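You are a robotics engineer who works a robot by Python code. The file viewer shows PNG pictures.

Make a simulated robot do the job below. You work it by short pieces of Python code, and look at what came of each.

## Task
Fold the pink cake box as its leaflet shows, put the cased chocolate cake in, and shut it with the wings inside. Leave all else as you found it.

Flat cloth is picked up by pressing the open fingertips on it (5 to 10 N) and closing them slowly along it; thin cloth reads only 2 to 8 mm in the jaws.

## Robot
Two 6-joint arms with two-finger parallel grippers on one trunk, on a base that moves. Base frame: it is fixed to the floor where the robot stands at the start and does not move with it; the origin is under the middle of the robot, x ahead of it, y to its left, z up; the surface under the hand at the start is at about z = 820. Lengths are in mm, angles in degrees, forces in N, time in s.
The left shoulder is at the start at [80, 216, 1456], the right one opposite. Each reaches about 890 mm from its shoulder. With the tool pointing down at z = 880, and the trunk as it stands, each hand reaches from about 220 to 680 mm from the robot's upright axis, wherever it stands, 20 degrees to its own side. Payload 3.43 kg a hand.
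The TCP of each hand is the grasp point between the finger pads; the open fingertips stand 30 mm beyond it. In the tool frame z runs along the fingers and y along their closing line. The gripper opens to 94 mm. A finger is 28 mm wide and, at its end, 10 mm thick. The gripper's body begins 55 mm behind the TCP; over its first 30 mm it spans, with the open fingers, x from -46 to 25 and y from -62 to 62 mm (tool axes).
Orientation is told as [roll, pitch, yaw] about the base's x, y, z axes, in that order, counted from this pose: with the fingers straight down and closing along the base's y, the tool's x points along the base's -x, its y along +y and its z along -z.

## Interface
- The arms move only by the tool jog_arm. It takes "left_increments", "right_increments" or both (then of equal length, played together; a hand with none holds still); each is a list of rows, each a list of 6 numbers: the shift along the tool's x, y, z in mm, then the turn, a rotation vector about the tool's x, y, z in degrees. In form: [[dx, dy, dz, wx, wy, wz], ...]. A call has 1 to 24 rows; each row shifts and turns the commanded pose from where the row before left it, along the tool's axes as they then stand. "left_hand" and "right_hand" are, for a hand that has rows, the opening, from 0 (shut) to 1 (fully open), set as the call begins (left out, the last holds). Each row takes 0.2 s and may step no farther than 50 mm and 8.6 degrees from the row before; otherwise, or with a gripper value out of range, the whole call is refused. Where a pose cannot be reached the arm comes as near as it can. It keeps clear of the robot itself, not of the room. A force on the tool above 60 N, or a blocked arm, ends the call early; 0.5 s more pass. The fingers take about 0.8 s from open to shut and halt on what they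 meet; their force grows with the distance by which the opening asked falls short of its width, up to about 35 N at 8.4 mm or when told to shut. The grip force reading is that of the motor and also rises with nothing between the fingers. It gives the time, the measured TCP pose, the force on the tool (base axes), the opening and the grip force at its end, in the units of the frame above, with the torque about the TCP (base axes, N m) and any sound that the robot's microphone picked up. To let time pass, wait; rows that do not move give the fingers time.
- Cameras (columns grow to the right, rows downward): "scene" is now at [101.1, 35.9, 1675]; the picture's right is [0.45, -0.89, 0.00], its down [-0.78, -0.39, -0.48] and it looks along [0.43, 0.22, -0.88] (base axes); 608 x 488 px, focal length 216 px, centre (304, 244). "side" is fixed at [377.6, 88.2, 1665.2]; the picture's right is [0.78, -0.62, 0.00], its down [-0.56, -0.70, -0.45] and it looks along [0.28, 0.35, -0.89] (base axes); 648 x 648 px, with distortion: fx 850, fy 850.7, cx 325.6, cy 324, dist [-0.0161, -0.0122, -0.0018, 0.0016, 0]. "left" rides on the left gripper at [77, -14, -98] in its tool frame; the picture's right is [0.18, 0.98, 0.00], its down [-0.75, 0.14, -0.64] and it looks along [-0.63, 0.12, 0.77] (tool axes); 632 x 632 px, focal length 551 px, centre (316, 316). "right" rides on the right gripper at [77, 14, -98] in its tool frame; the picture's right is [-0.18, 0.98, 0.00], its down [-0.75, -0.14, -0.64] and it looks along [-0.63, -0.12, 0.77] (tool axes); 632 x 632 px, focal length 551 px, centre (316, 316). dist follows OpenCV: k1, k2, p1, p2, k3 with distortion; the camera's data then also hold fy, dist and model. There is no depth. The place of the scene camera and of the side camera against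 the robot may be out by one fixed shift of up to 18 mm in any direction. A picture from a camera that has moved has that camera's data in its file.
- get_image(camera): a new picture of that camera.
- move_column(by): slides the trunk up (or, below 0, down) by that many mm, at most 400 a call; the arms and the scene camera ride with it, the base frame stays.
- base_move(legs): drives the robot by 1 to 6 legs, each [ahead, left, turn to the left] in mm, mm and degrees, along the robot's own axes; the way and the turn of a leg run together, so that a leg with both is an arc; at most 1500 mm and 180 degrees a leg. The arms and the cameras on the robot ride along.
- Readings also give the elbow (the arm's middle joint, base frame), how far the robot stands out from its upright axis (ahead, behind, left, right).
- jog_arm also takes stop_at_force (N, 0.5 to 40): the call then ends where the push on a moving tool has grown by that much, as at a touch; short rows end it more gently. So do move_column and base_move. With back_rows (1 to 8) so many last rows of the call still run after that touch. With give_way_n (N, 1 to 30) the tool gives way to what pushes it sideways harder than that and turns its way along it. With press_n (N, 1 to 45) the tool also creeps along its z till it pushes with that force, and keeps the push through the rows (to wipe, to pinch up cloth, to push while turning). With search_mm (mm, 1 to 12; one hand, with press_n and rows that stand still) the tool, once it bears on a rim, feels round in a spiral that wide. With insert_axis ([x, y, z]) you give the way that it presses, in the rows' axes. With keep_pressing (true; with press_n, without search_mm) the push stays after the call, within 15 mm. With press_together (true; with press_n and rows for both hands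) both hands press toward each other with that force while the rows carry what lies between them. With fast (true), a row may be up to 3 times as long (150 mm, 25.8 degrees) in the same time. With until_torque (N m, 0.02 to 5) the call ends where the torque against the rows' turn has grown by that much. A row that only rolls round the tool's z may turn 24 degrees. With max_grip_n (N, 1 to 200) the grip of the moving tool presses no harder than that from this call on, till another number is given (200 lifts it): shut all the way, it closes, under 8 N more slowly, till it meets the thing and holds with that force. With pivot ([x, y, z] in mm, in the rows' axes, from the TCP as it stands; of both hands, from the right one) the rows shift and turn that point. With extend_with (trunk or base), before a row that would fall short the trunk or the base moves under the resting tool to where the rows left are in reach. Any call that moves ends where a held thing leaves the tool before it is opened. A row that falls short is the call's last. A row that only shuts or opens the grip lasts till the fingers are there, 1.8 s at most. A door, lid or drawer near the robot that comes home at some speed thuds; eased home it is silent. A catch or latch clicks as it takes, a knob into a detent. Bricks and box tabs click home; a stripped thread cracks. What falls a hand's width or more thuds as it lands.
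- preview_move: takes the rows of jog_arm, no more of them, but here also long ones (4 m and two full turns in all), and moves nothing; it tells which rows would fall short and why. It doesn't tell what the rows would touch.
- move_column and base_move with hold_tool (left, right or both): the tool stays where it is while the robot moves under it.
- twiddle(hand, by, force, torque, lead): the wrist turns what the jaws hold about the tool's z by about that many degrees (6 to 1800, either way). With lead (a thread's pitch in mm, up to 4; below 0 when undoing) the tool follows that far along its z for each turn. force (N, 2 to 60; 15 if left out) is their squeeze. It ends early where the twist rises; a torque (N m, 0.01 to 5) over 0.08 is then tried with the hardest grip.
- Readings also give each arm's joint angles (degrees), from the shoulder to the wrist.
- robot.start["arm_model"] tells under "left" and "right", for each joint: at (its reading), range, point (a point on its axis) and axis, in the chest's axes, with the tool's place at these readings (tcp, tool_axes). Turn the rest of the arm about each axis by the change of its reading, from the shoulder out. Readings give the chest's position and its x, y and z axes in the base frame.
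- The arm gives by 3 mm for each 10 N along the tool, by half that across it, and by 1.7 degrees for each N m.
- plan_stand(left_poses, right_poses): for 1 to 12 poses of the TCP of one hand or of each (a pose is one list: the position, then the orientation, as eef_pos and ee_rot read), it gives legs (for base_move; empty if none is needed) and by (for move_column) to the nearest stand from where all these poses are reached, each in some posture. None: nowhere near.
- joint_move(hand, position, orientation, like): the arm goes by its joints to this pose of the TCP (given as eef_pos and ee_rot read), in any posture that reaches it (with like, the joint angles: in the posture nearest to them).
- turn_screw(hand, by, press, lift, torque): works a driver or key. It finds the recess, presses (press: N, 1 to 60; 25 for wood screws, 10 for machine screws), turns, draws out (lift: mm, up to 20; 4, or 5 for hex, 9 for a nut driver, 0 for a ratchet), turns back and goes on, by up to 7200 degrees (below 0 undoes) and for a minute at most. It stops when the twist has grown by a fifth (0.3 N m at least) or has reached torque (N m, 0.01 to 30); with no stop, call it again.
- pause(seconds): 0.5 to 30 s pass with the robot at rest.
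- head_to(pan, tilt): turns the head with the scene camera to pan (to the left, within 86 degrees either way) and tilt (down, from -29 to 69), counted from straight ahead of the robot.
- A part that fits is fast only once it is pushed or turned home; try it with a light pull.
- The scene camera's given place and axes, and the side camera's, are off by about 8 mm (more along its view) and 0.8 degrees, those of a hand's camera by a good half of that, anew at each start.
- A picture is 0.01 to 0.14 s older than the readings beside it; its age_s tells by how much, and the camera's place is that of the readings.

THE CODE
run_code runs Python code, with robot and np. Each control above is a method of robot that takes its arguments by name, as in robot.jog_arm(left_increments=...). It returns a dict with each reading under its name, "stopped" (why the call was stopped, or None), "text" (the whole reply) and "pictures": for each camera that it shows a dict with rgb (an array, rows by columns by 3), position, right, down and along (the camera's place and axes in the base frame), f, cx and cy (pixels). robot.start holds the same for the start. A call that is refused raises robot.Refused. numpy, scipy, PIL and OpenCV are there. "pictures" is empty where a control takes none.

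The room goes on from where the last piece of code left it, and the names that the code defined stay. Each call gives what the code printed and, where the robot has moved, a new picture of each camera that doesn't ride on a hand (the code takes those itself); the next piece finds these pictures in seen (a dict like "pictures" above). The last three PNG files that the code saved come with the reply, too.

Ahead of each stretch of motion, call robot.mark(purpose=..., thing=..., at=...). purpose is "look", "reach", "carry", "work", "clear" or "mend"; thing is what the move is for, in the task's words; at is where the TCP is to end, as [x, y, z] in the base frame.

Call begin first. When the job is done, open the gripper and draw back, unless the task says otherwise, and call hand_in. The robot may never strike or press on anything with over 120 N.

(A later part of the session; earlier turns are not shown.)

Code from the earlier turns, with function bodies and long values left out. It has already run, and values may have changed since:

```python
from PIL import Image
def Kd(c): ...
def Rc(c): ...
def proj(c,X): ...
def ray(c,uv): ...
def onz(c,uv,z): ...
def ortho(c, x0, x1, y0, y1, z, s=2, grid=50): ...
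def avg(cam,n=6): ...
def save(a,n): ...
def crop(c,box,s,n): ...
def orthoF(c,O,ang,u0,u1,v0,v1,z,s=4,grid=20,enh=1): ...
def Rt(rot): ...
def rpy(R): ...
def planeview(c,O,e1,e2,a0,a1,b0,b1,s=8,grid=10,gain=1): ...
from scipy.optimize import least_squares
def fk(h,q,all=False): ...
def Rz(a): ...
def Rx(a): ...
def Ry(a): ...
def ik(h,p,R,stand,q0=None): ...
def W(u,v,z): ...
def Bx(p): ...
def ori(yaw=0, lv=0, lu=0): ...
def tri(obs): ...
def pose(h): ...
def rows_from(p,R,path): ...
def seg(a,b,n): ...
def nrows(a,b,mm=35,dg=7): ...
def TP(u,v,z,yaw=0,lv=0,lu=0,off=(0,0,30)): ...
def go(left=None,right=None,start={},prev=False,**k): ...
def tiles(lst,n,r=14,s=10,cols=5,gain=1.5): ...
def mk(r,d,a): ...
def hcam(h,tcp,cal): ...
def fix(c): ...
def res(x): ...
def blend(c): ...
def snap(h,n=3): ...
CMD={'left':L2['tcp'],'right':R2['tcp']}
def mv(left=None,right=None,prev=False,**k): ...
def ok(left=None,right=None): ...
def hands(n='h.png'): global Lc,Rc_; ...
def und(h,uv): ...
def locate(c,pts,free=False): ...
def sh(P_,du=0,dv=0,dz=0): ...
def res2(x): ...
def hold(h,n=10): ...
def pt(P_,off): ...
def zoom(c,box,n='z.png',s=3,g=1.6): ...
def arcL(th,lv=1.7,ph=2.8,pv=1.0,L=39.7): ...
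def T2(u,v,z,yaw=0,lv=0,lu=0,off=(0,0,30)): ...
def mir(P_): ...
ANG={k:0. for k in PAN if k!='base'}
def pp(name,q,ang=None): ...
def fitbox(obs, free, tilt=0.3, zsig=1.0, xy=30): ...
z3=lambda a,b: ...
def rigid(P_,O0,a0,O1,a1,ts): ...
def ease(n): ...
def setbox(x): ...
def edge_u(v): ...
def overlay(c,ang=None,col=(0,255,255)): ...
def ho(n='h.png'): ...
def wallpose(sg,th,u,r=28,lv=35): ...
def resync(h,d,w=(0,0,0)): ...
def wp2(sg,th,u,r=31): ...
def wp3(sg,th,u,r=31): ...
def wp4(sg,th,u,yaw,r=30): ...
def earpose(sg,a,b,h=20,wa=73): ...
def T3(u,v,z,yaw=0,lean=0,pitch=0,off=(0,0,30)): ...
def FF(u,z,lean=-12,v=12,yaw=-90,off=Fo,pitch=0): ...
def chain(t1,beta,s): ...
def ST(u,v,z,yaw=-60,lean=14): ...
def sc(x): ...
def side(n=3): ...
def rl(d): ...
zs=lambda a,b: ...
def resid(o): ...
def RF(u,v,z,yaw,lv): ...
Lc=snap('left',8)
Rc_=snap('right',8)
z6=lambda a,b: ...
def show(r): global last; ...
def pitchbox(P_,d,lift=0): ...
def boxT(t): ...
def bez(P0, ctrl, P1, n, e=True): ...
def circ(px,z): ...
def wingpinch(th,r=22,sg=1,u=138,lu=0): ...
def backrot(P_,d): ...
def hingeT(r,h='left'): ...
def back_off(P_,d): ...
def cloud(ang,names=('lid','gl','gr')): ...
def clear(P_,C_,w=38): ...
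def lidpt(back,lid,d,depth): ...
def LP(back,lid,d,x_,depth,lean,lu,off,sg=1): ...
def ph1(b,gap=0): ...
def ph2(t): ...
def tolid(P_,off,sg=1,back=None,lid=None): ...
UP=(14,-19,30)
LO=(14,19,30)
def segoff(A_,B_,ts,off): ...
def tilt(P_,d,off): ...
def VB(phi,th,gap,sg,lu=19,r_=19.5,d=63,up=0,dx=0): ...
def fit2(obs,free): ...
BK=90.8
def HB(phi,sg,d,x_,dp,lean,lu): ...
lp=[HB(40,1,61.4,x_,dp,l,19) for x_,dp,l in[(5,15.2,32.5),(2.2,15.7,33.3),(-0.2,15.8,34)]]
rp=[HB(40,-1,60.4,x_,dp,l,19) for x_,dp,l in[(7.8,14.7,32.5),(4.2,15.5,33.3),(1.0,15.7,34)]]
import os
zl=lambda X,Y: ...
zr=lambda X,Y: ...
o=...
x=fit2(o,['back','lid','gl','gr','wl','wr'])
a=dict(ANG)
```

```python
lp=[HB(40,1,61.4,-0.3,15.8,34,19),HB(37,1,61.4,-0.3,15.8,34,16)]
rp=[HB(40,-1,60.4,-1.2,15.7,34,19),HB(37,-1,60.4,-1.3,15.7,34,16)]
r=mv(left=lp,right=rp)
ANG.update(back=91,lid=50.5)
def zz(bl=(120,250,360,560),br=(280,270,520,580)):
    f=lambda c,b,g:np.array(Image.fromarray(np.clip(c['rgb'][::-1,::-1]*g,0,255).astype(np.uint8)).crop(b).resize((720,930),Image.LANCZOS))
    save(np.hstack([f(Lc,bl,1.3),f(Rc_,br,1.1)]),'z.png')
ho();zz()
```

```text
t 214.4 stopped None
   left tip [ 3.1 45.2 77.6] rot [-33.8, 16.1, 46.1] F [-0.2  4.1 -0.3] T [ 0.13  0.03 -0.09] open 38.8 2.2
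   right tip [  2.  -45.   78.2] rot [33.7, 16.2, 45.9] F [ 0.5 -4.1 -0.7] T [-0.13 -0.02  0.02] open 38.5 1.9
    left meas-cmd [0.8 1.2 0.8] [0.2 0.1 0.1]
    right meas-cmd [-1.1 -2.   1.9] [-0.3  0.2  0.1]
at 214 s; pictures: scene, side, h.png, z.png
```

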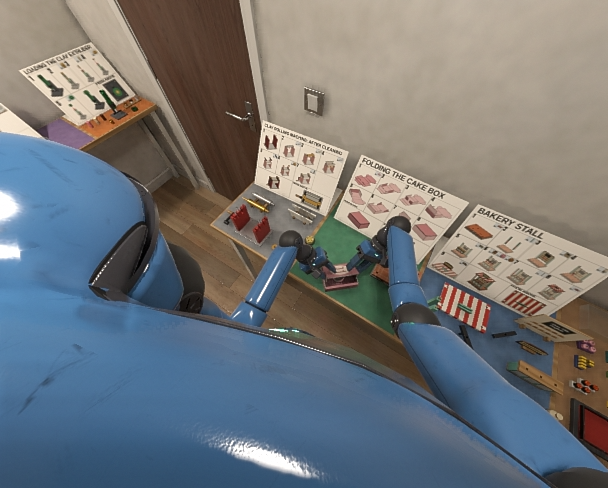

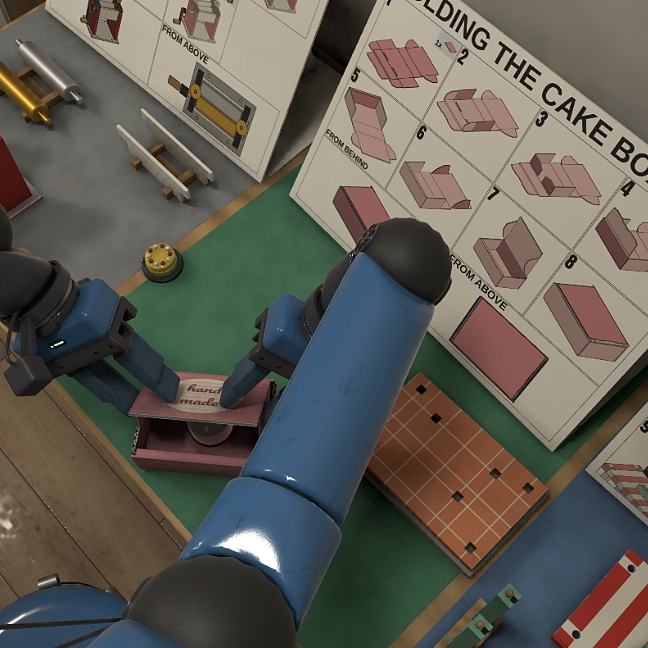

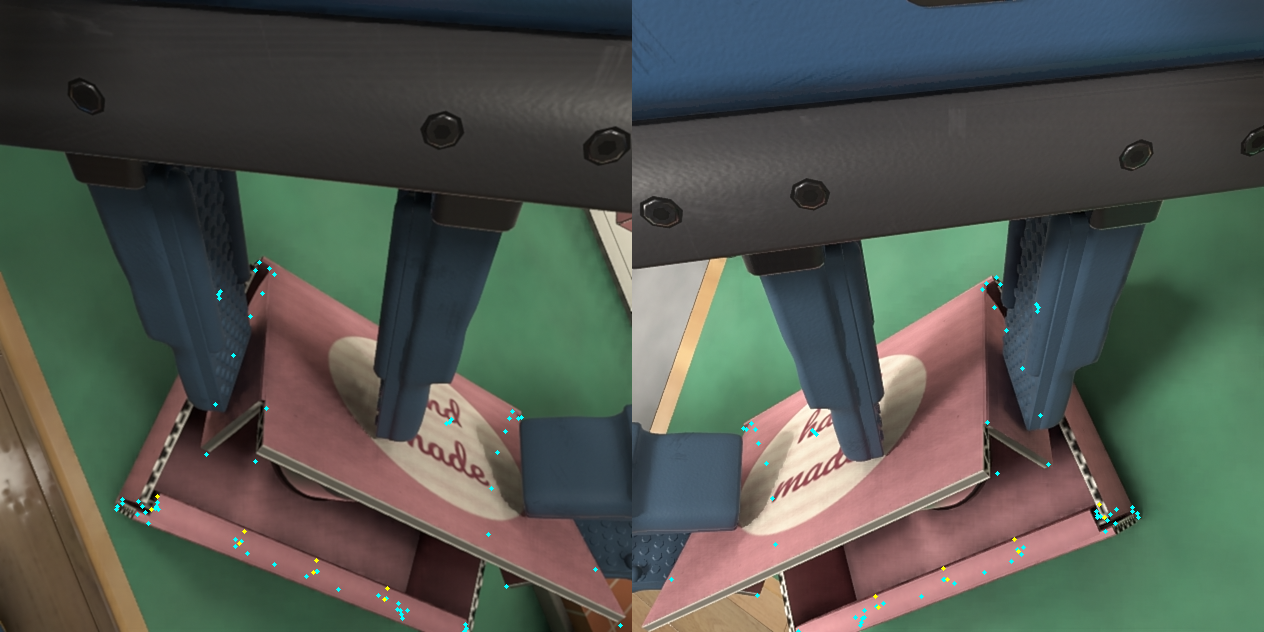

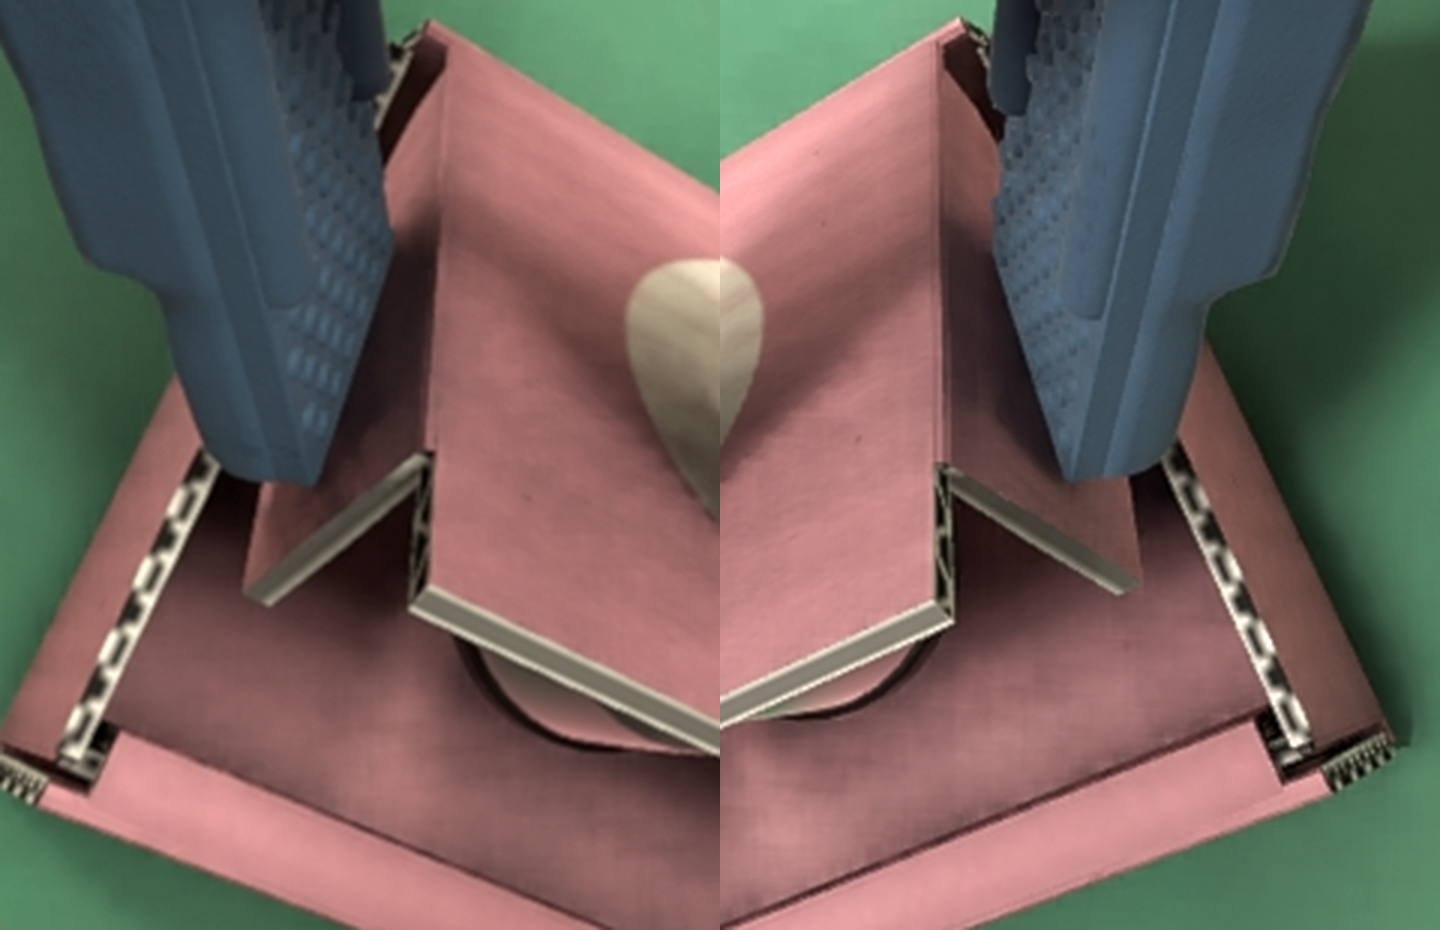

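```python
sq=[(34,13.5),(30,10),(25.5,6.5),(21,3.5),(17.5,1),(16,0)]
lp=[HB(p_,1,61.4,-0.3,15.8,34,l_) for p_,l_ in sq];rp=[HB(p_,-1,60.4,-1.3,15.9,34,l_) for p_,l_ in sq]
if ok(lp,rp):
    robot.mark(purpose='work',thing='lid of the cake box',at=rp[-1][0].tolist())
    r=mv(left=lp,right=rp)
    ANG.update(back=91,lid=71)
ho();zz()
```

```text
PREVIEW every row is in reach
t 215.8 stopped None
   left tip [-4.8 46.3 58.3] rot [-33.7, 0.0, 45.8] F [-0.9  5.   1.3] T [ 0.22 -0.04  0.02] open 38.8 2.1
   right tip [ -4.9 -43.3  59.3] rot [33.5, 0.0, 45.9] F [-0.1 -5.9  0.9] T [-0.19 -0.05 -0.04] open 38.5 2.2
    left meas-cmd [ 0.1  2.2 -0.1] [ 0.3 -0.  -0.1]
    right meas-cmd [-1.  -0.1  1.2] [-0.5  0.  -0. ]
at 216 s; pictures: scene, side, h.png, z.png
```

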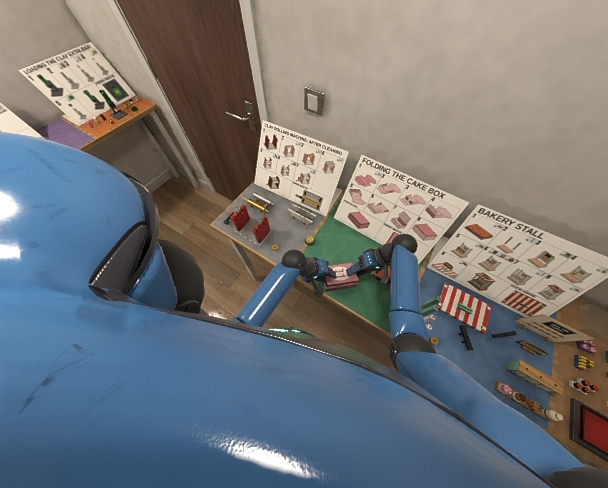

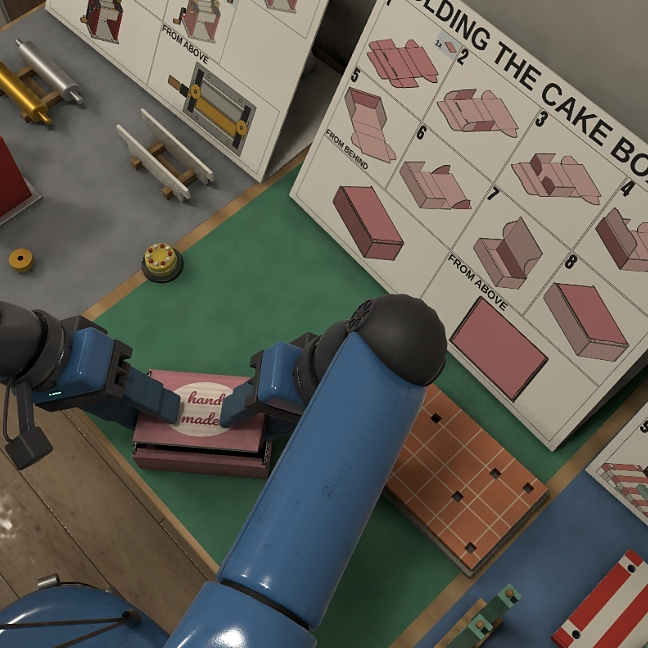

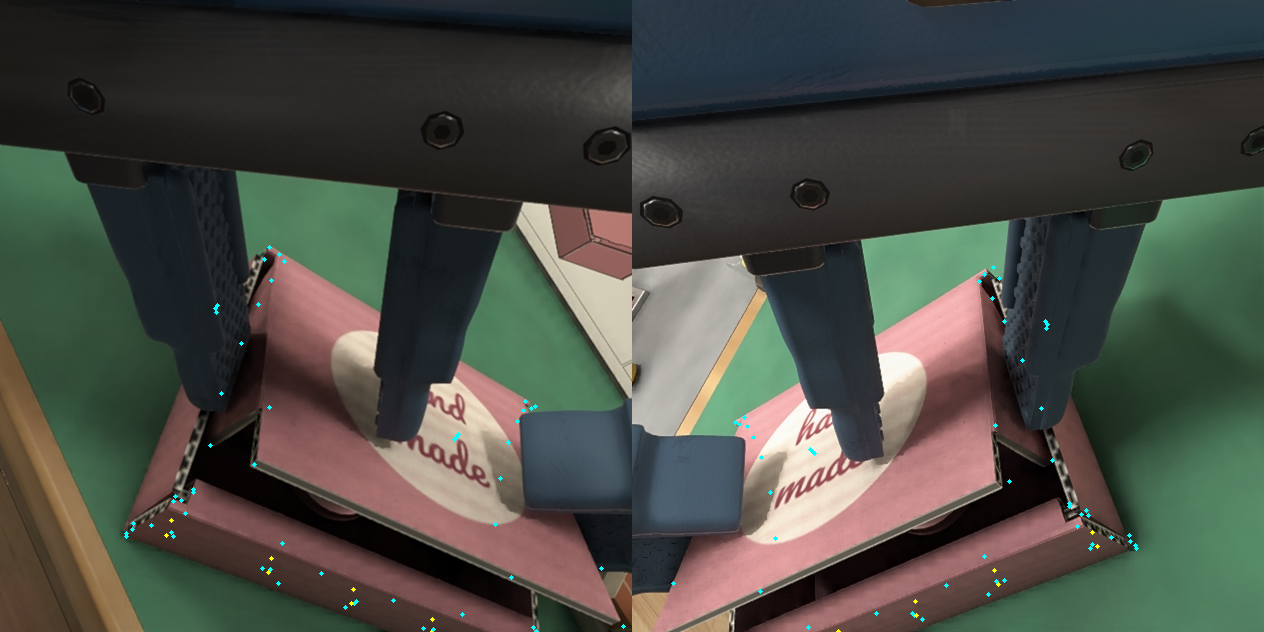

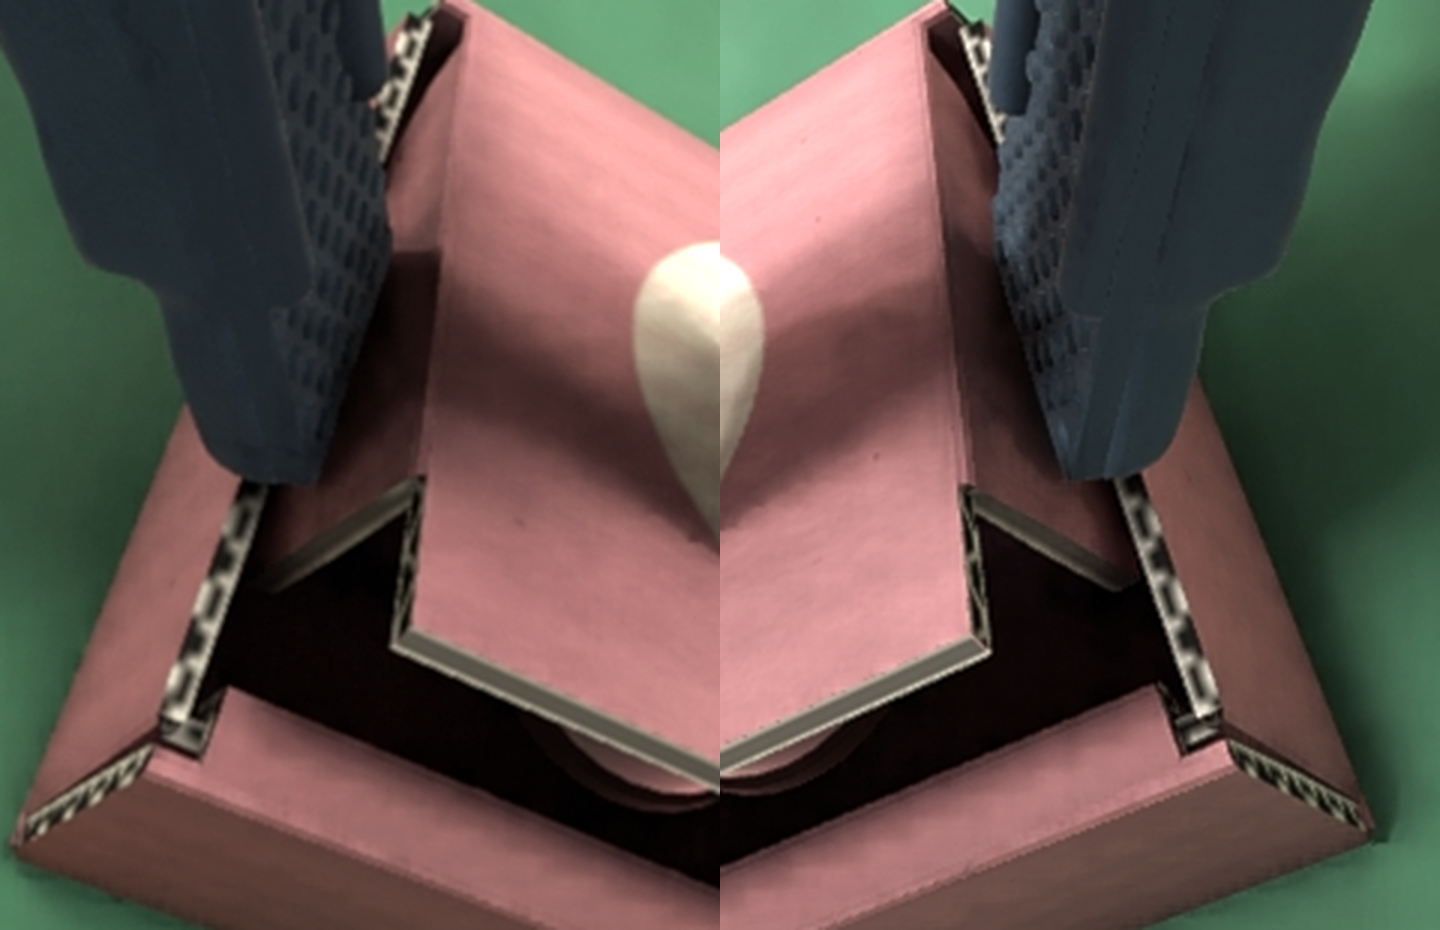

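```python
setbox([0,1.0,0,0])
print([tolid(CMD[h],UP,sg,BK,180-BK-16) for h,sg in(('left',1),('right',-1))])
def UB(phi,sg,x_,dp,lean,lu,d=66.5): return LP(BK,180-BK-phi,d,x_,dp,lean,lu,UP,sg)
sq=[(16,-29.5,-2.6,31,0),(15,-26,-1.8,27,0),(11,-25,-1.5,24,-1),(6,-25,-1.5,23,-2),(2,-25,-1.5,23,-3)]
lp=[UB(p_,1,x_-1,dp,l,lu) for p_,x_,dp,l,lu in sq];rp=[UB(p_,-1,x_+.5,dp,l,lu) for p_,x_,dp,l,lu in sq]
print([pt(P_,LO).round(1) for P_ in lp])
if ok(lp,rp):
    robot.mark(purpose='work',thing='lid of the cake box',at=rp[-1][0].tolist())
    r=mv(left=lp+[lp[-1]]*2,right=rp+[rp[-1]]*2)
    ANG.update(back=91,lid=87,gl=86,gr=86)
ho();zz()
```

```text
{'O': array([474.13473179, 395.85438061, 820.4       ]), 'a': np.float64(45.92281081351768)}
[array([ 67.3, -32.8,  -4.6]), array([ 66.3, -31.8,  -4.5])]
[array([-18.7,  62.1,  47.5]), array([-19.3,  66.9,  47.9]), array([-20.3,  68.7,  44.9]), array([-21. ,  69. ,  39.8]), array([-21.2,  69. ,  35.2])]
PREVIEW every row is in reach
t 217.5 stopped None
   left tip [-7.8 51.1 44.7] rot [-23.0, -2.8, 46.0] F [ 0.  -0.3  0.3] T [ 0.01 -0.   -0.01] open 38.2 0.1
   right tip [ -8.7 -53.1  43.3] rot [23.0, -2.9, 45.9] F [-0.1  0.5  1.2] T [0.02 0.04 0.01] open 37.7 0.9
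    left meas-cmd [-0.2 -0.3  1.4] [-0.   0.2  0.1]
    right meas-cmd [-1.1 -0.1 -0. ] [ 0.   0.1 -0. ]
at 218 s; pictures: scene, side, h.png, z.png
```

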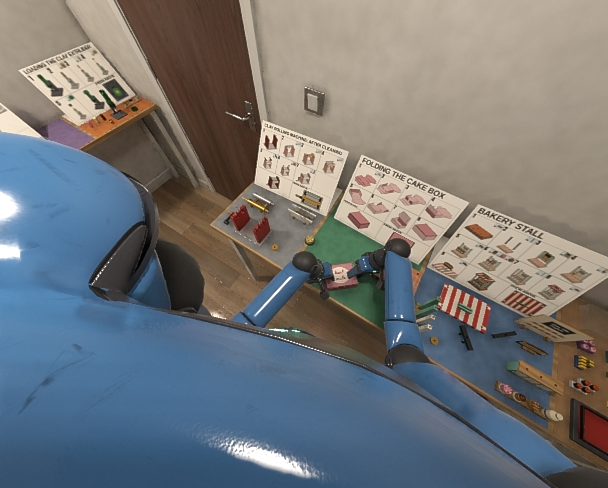

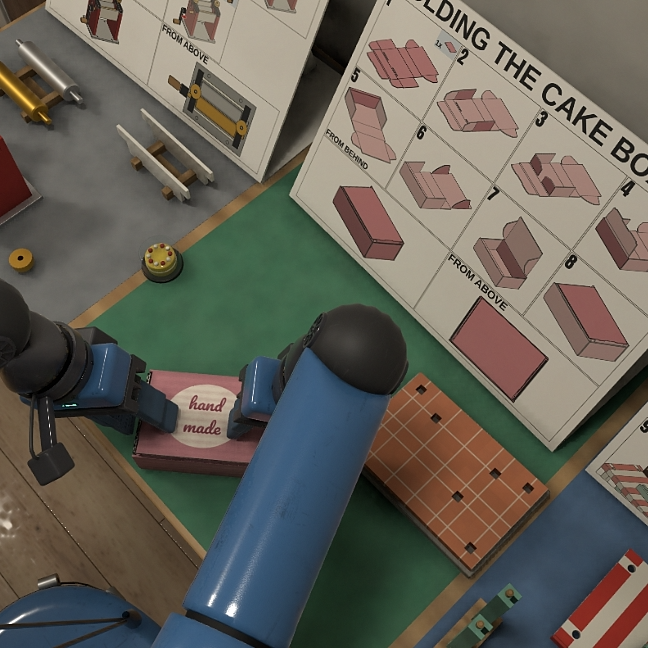

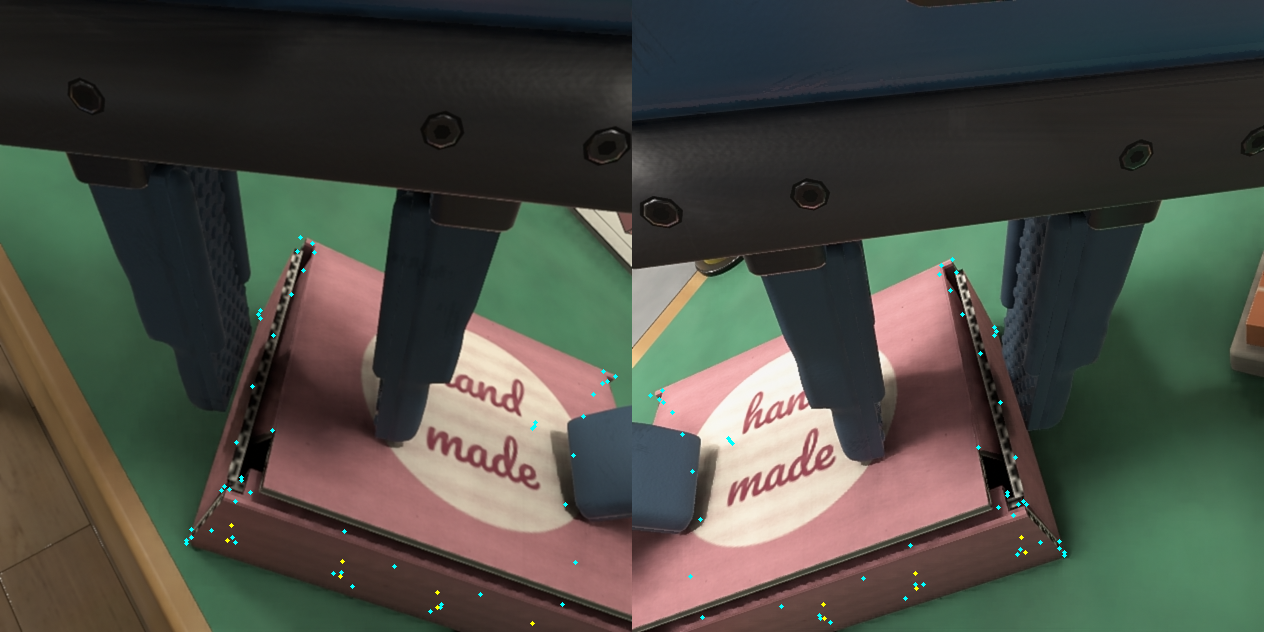

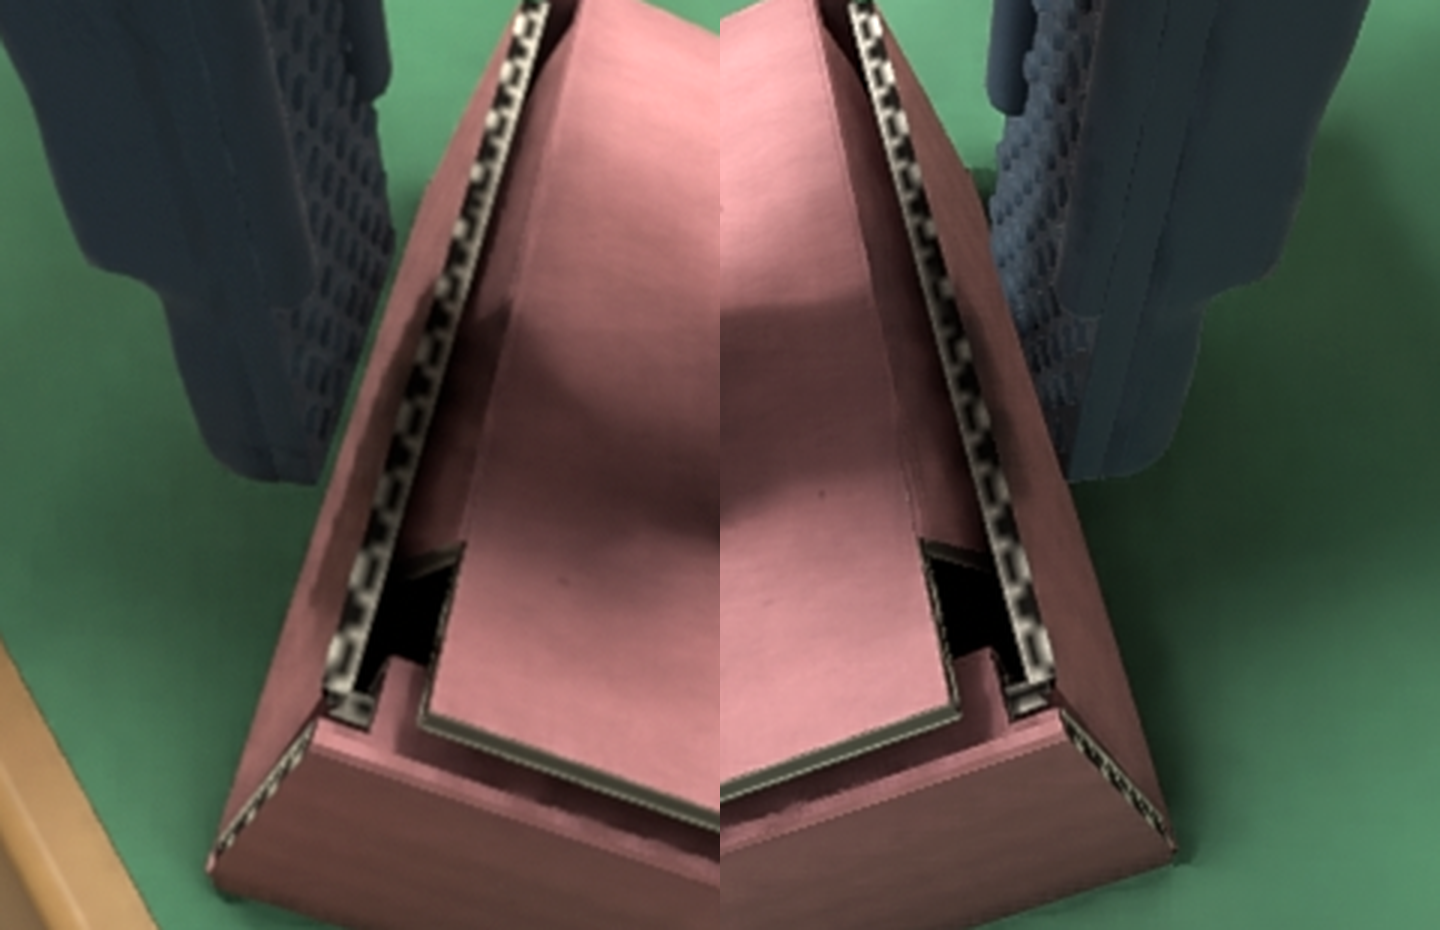

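```python
L0=CMD['left'];R0=CMD['right']
lp=[sh(L0,-.6*t,0,-6.0*t) for t in(.4,.75,1,1,1)];rp=[sh(R0,-.3*t,0,-5.0*t) for t in(.4,.75,1,1,1)]
robot.mark(purpose='work',thing='lid of the cake box',at=rp[-1][0].tolist())
r=mv(left=lp,right=rp)
r=show(robot.pause(seconds=4))
ho();zz()
```

```text
t 218.6 stopped None
   left tip [-7.2 51.5 39.2] rot [-23.1, -2.8, 45.9] F [-0.1  0.2  2.5] T [-0.04  0.03  0.  ] open 38.3 0.8
   right tip [ -8.  -52.7  38.9] rot [23.0, -2.9, 45.9] F [-0.3  0.   1.6] T [0.06 0.07 0.  ] open 37.7 1.1
    left meas-cmd [1.  0.1 1.9] [-0.1  0.2 -0. ]
    right meas-cmd [-0.1  0.3  0.6] [ 0.   0.1 -0. ]
t 222.6 stopped None
   left tip [-7.3 51.5 39.2] rot [-23.1, -2.7, 45.9] F [-0.1  0.5  2.7] T [-0.08  0.05 -0.05] open 38.3 0.2
   right tip [ -8.  -52.7  38.9] rot [23.0, -2.9, 45.9] F [ 0.1 -0.   1.7] T [ 0.03 -0.03 -0.02] open 37.7 0.1
at 223 s; pictures: scene, side, h.png, z.png
```

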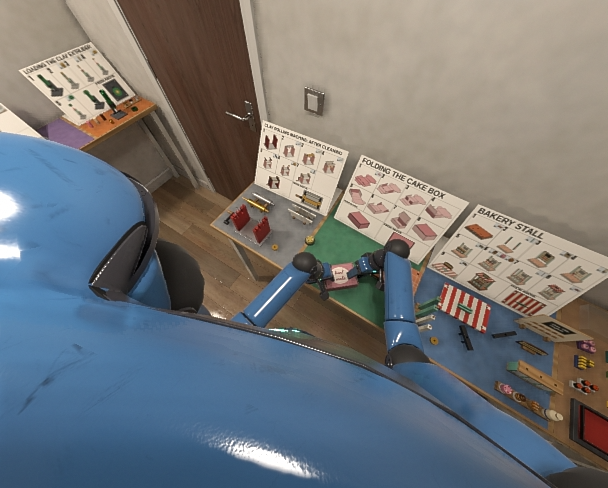

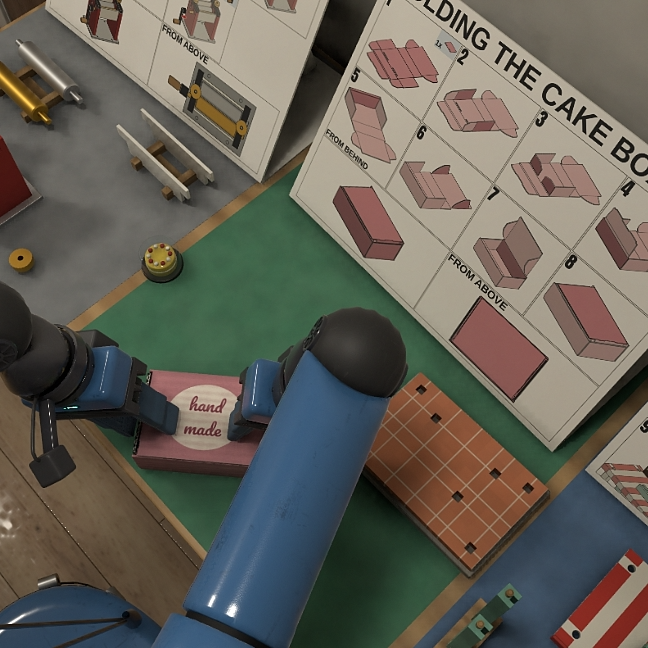

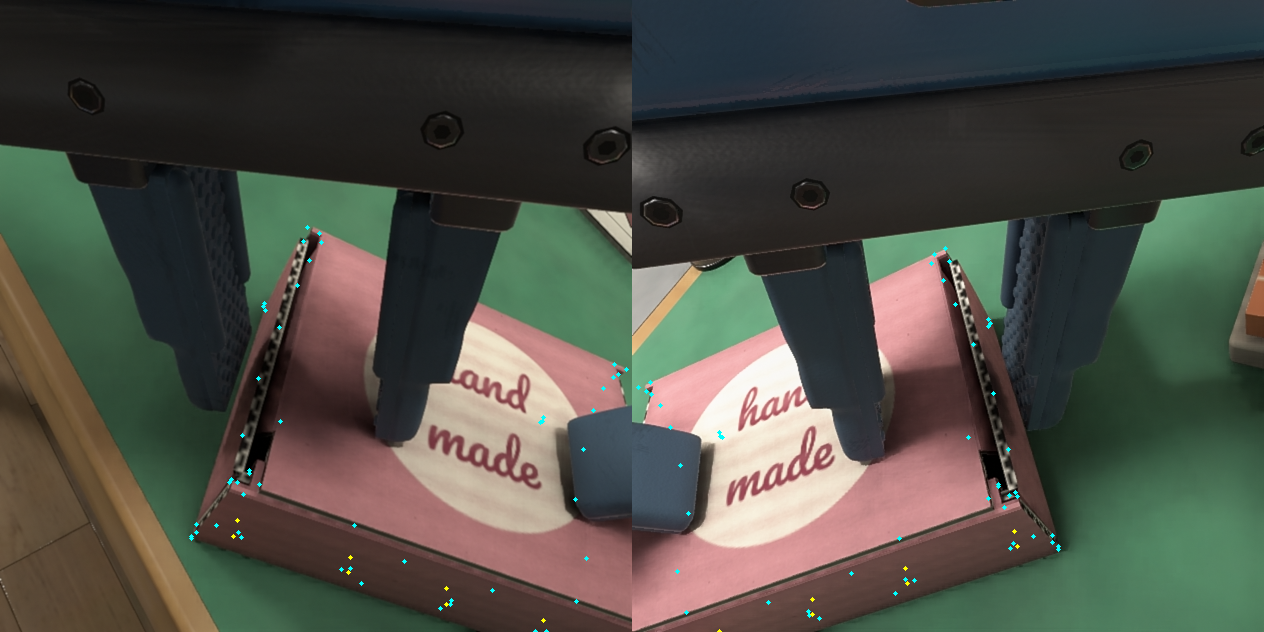

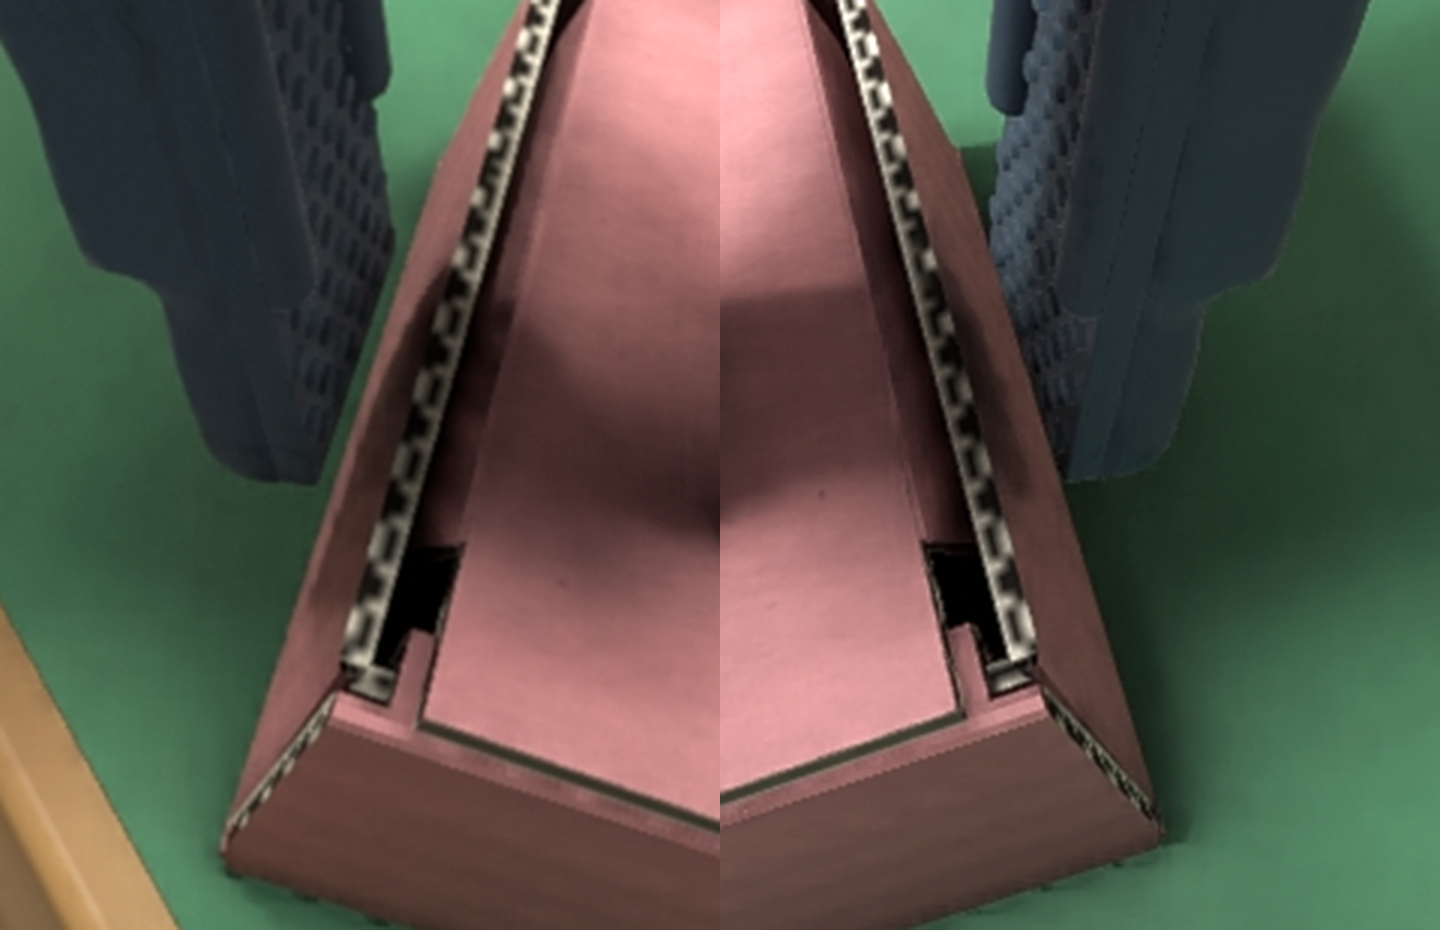

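```python
L0=CMD['left'];R0=CMD['right']
lp=[sh(L0,0,dv,dz) for dv,dz in((0,2.5),(.5,7),(2,14))];rp=[sh(R0,0,-dv,dz) for dv,dz in((0,2.5),(.5,7),(2,14))]
robot.mark(purpose='clear',thing='lid of the cake box',at=rp[-1][0].tolist())
r=mv(left=lp,right=rp)
hands();La_,Ra_=Lc,Rc_
r=show(robot.pause(seconds=5))
hands();zz()
f=lambda c:np.clip(c['rgb'][::-1,::-1]*1.5,0,255).astype(np.uint8)[440:600,170:500]
Image.fromarray(np.vstack([f(La_),f(Lc)])).resize((1320,1280),Image.LANCZOS).save('d.png')
```

```text
t 223.7 stopped None
   left tip [-7.5 52.1 52.9] rot [-23.0, -2.8, 45.9] F [ 1.6  0.  -0.4] T [0.03 0.01 0.02] open 38.2 0.0
   right tip [ -8.9 -54.2  52.6] rot [22.9, -2.8, 45.8] F [-0.1 -0.1 -0.1] T [ 0.03 -0.04 -0.01] open 37.6 0.1
    left meas-cmd [ 0.7 -1.4  1.6] [ 0.   0.2 -0. ]
    right meas-cmd [-1.   0.8  0.3] [-0.1  0.2 -0.1]
t 228.7 stopped None
   left tip [-7.6 52.1 52.7] rot [-23.0, -2.8, 45.9] F [-0.   0.   0.1] T [ 0.02 -0.05  0.04] open 38.2 0.0
   right tip [ -8.9 -54.3  52.4] rot [22.9, -2.8, 45.8] F [0.1 0.1 0.1] T [-0.01 -0.01  0.  ] open 37.6 0.1
at 229 s; pictures: scene, side, h.png, z.png, d.png
```

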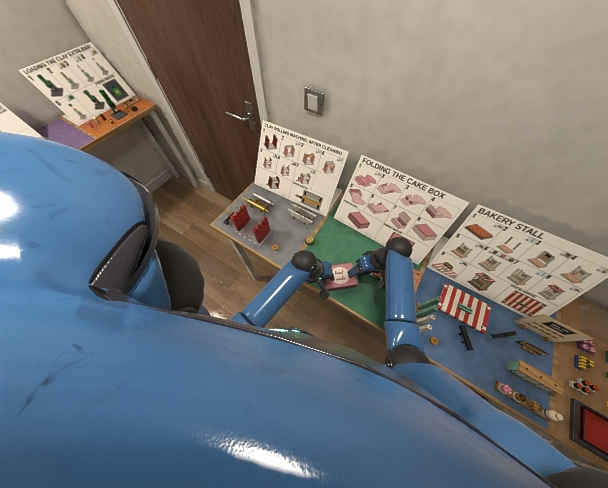

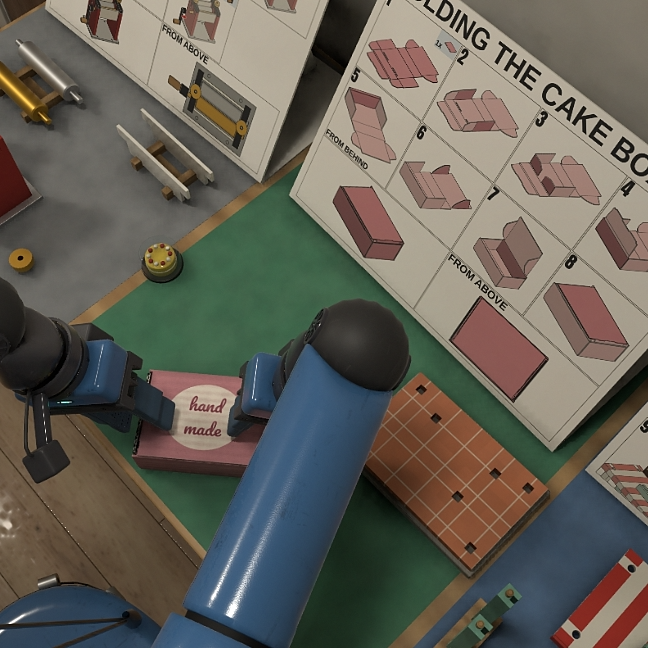

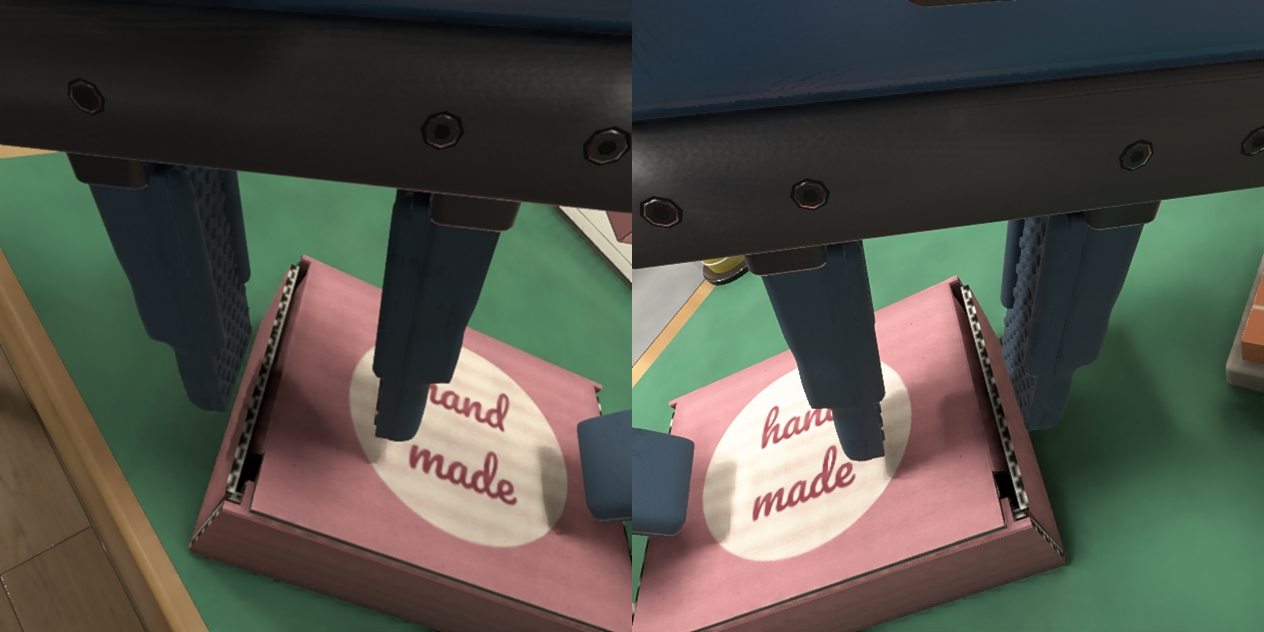

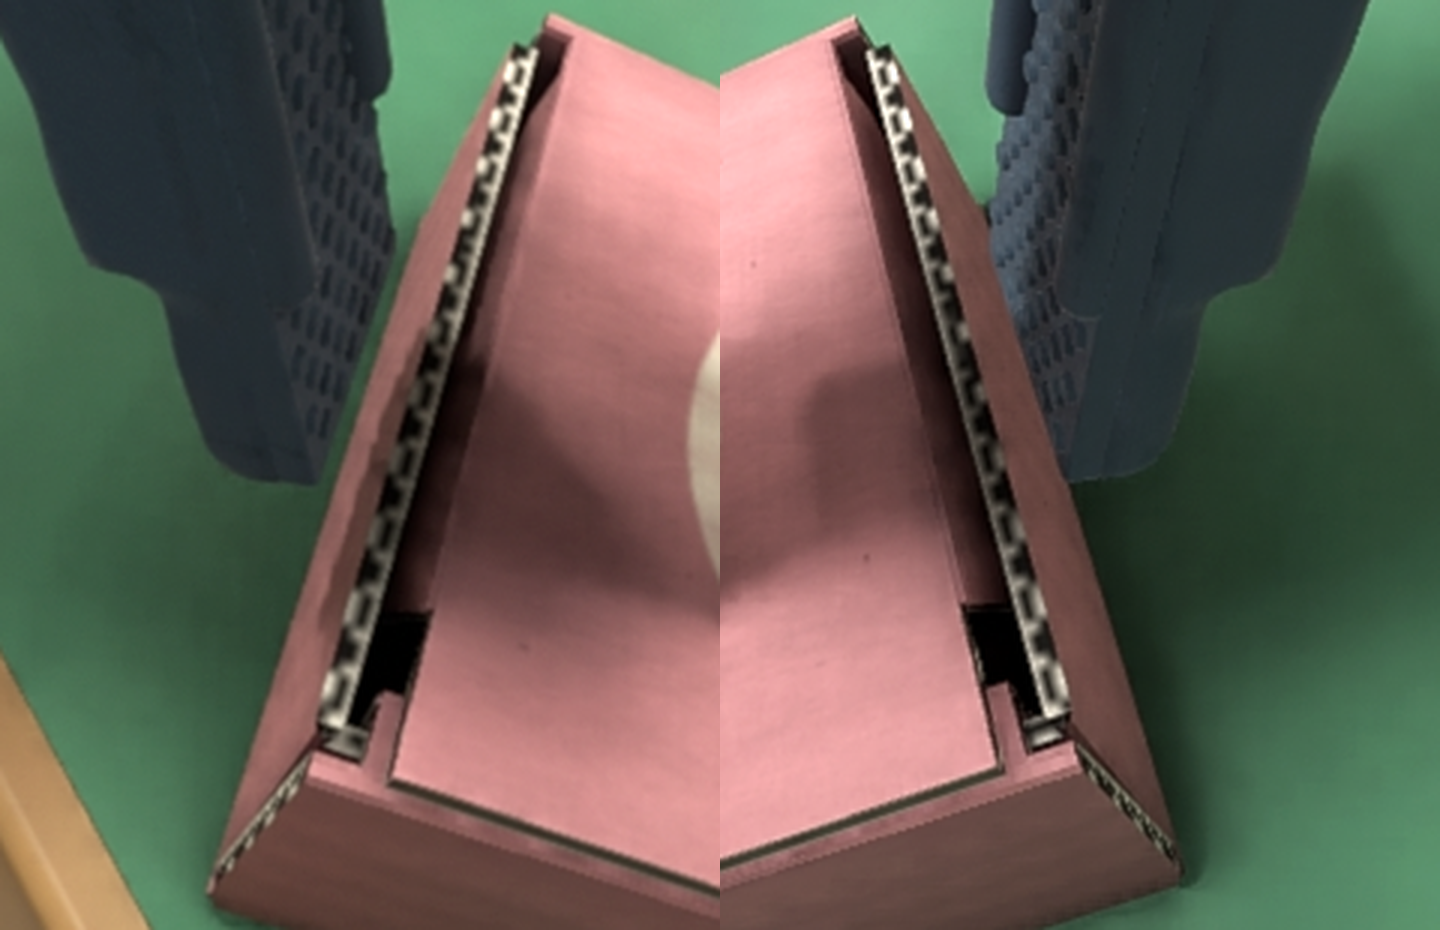

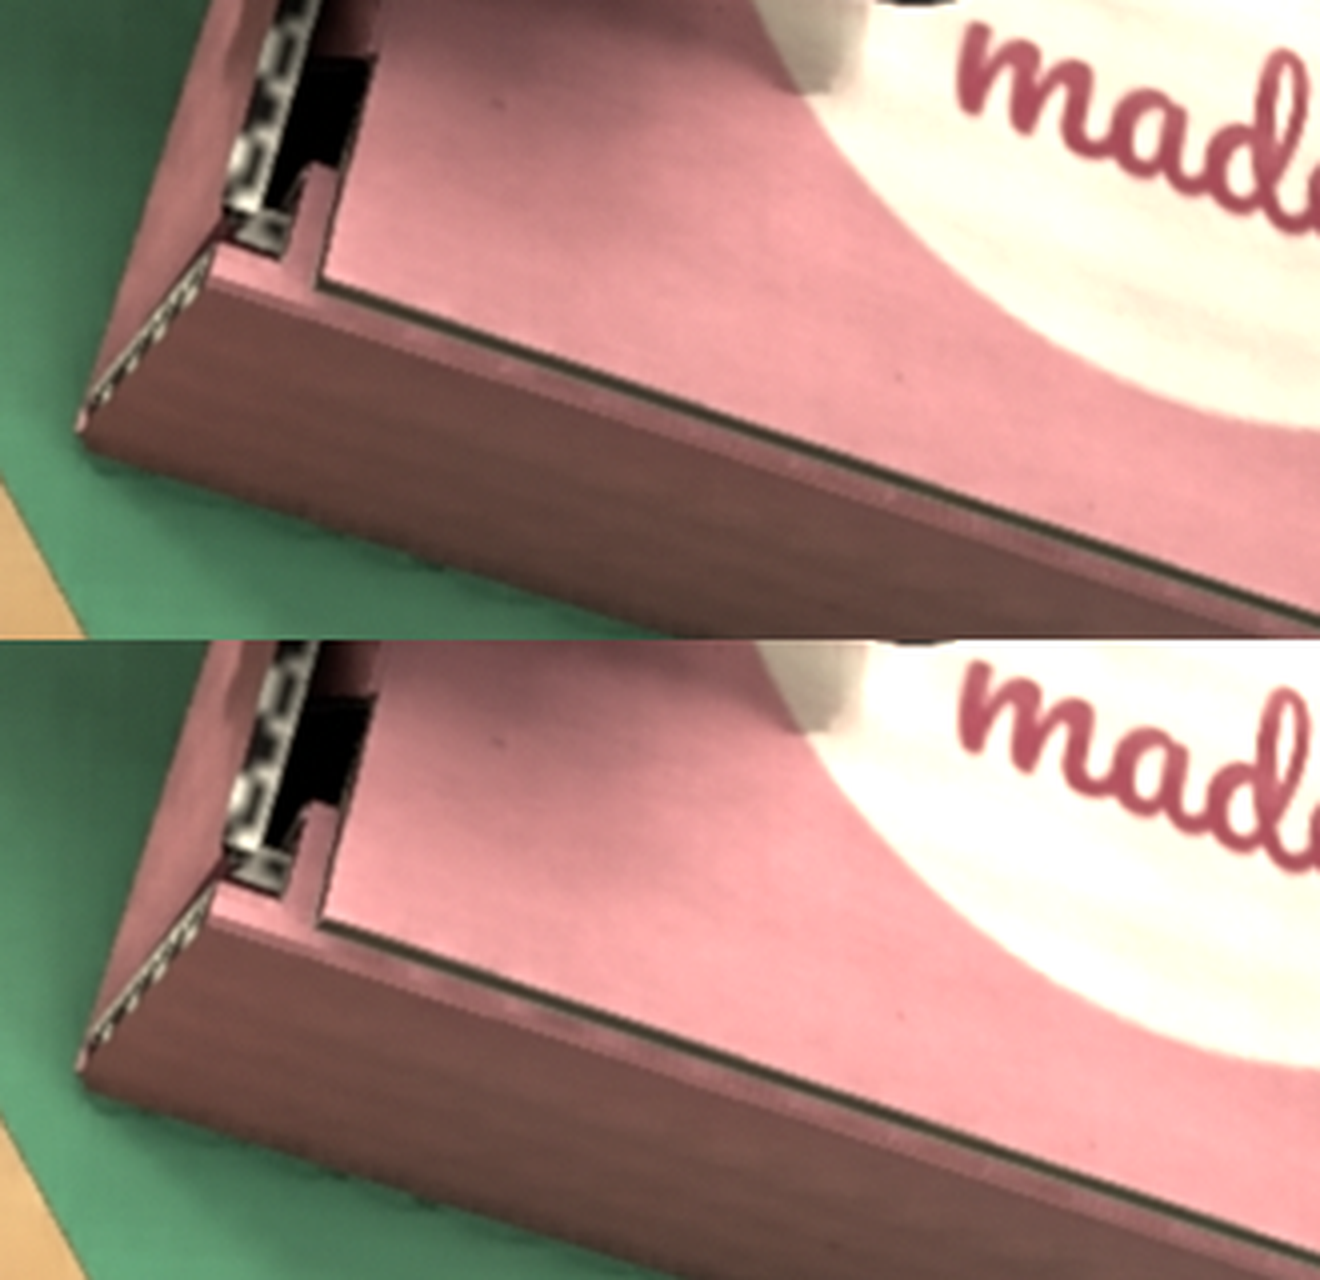

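```python
Le=TP(15,115,170,-15,12,0);Re=TP(-25,-115,170,-15,-12,0)
lp=bez(CMD['left'],[(-5,62,110)],Le,6);rp=bez(CMD['right'],[(-8,-64,110)],Re,6)
if ok(lp,rp):
    robot.mark(purpose='clear',thing='cake box',at=Re[0].tolist())
    r=mv(left=lp,right=rp,left_hand=1,right_hand=1)
    r=show(robot.pause(seconds=8))
S=side();hands()
save(np.hstack([robot.start['pictures']['side']['rgb'],np.clip(S['rgb'],0,255).astype(np.uint8)]),'s.png')
```

```text
PREVIEW right hand would fall short: row 5, 6 (row 5: joint 5 at its end (1 is at the shoulder); short by 8.0 mm and 1.0 degrees; the last pose is in reach with the trunk moved by 50.0 mm; with extend_with the robot looks for a place from which the rows are in reach)
at 229 s; pictures: scene, side, h.png, s.png
```

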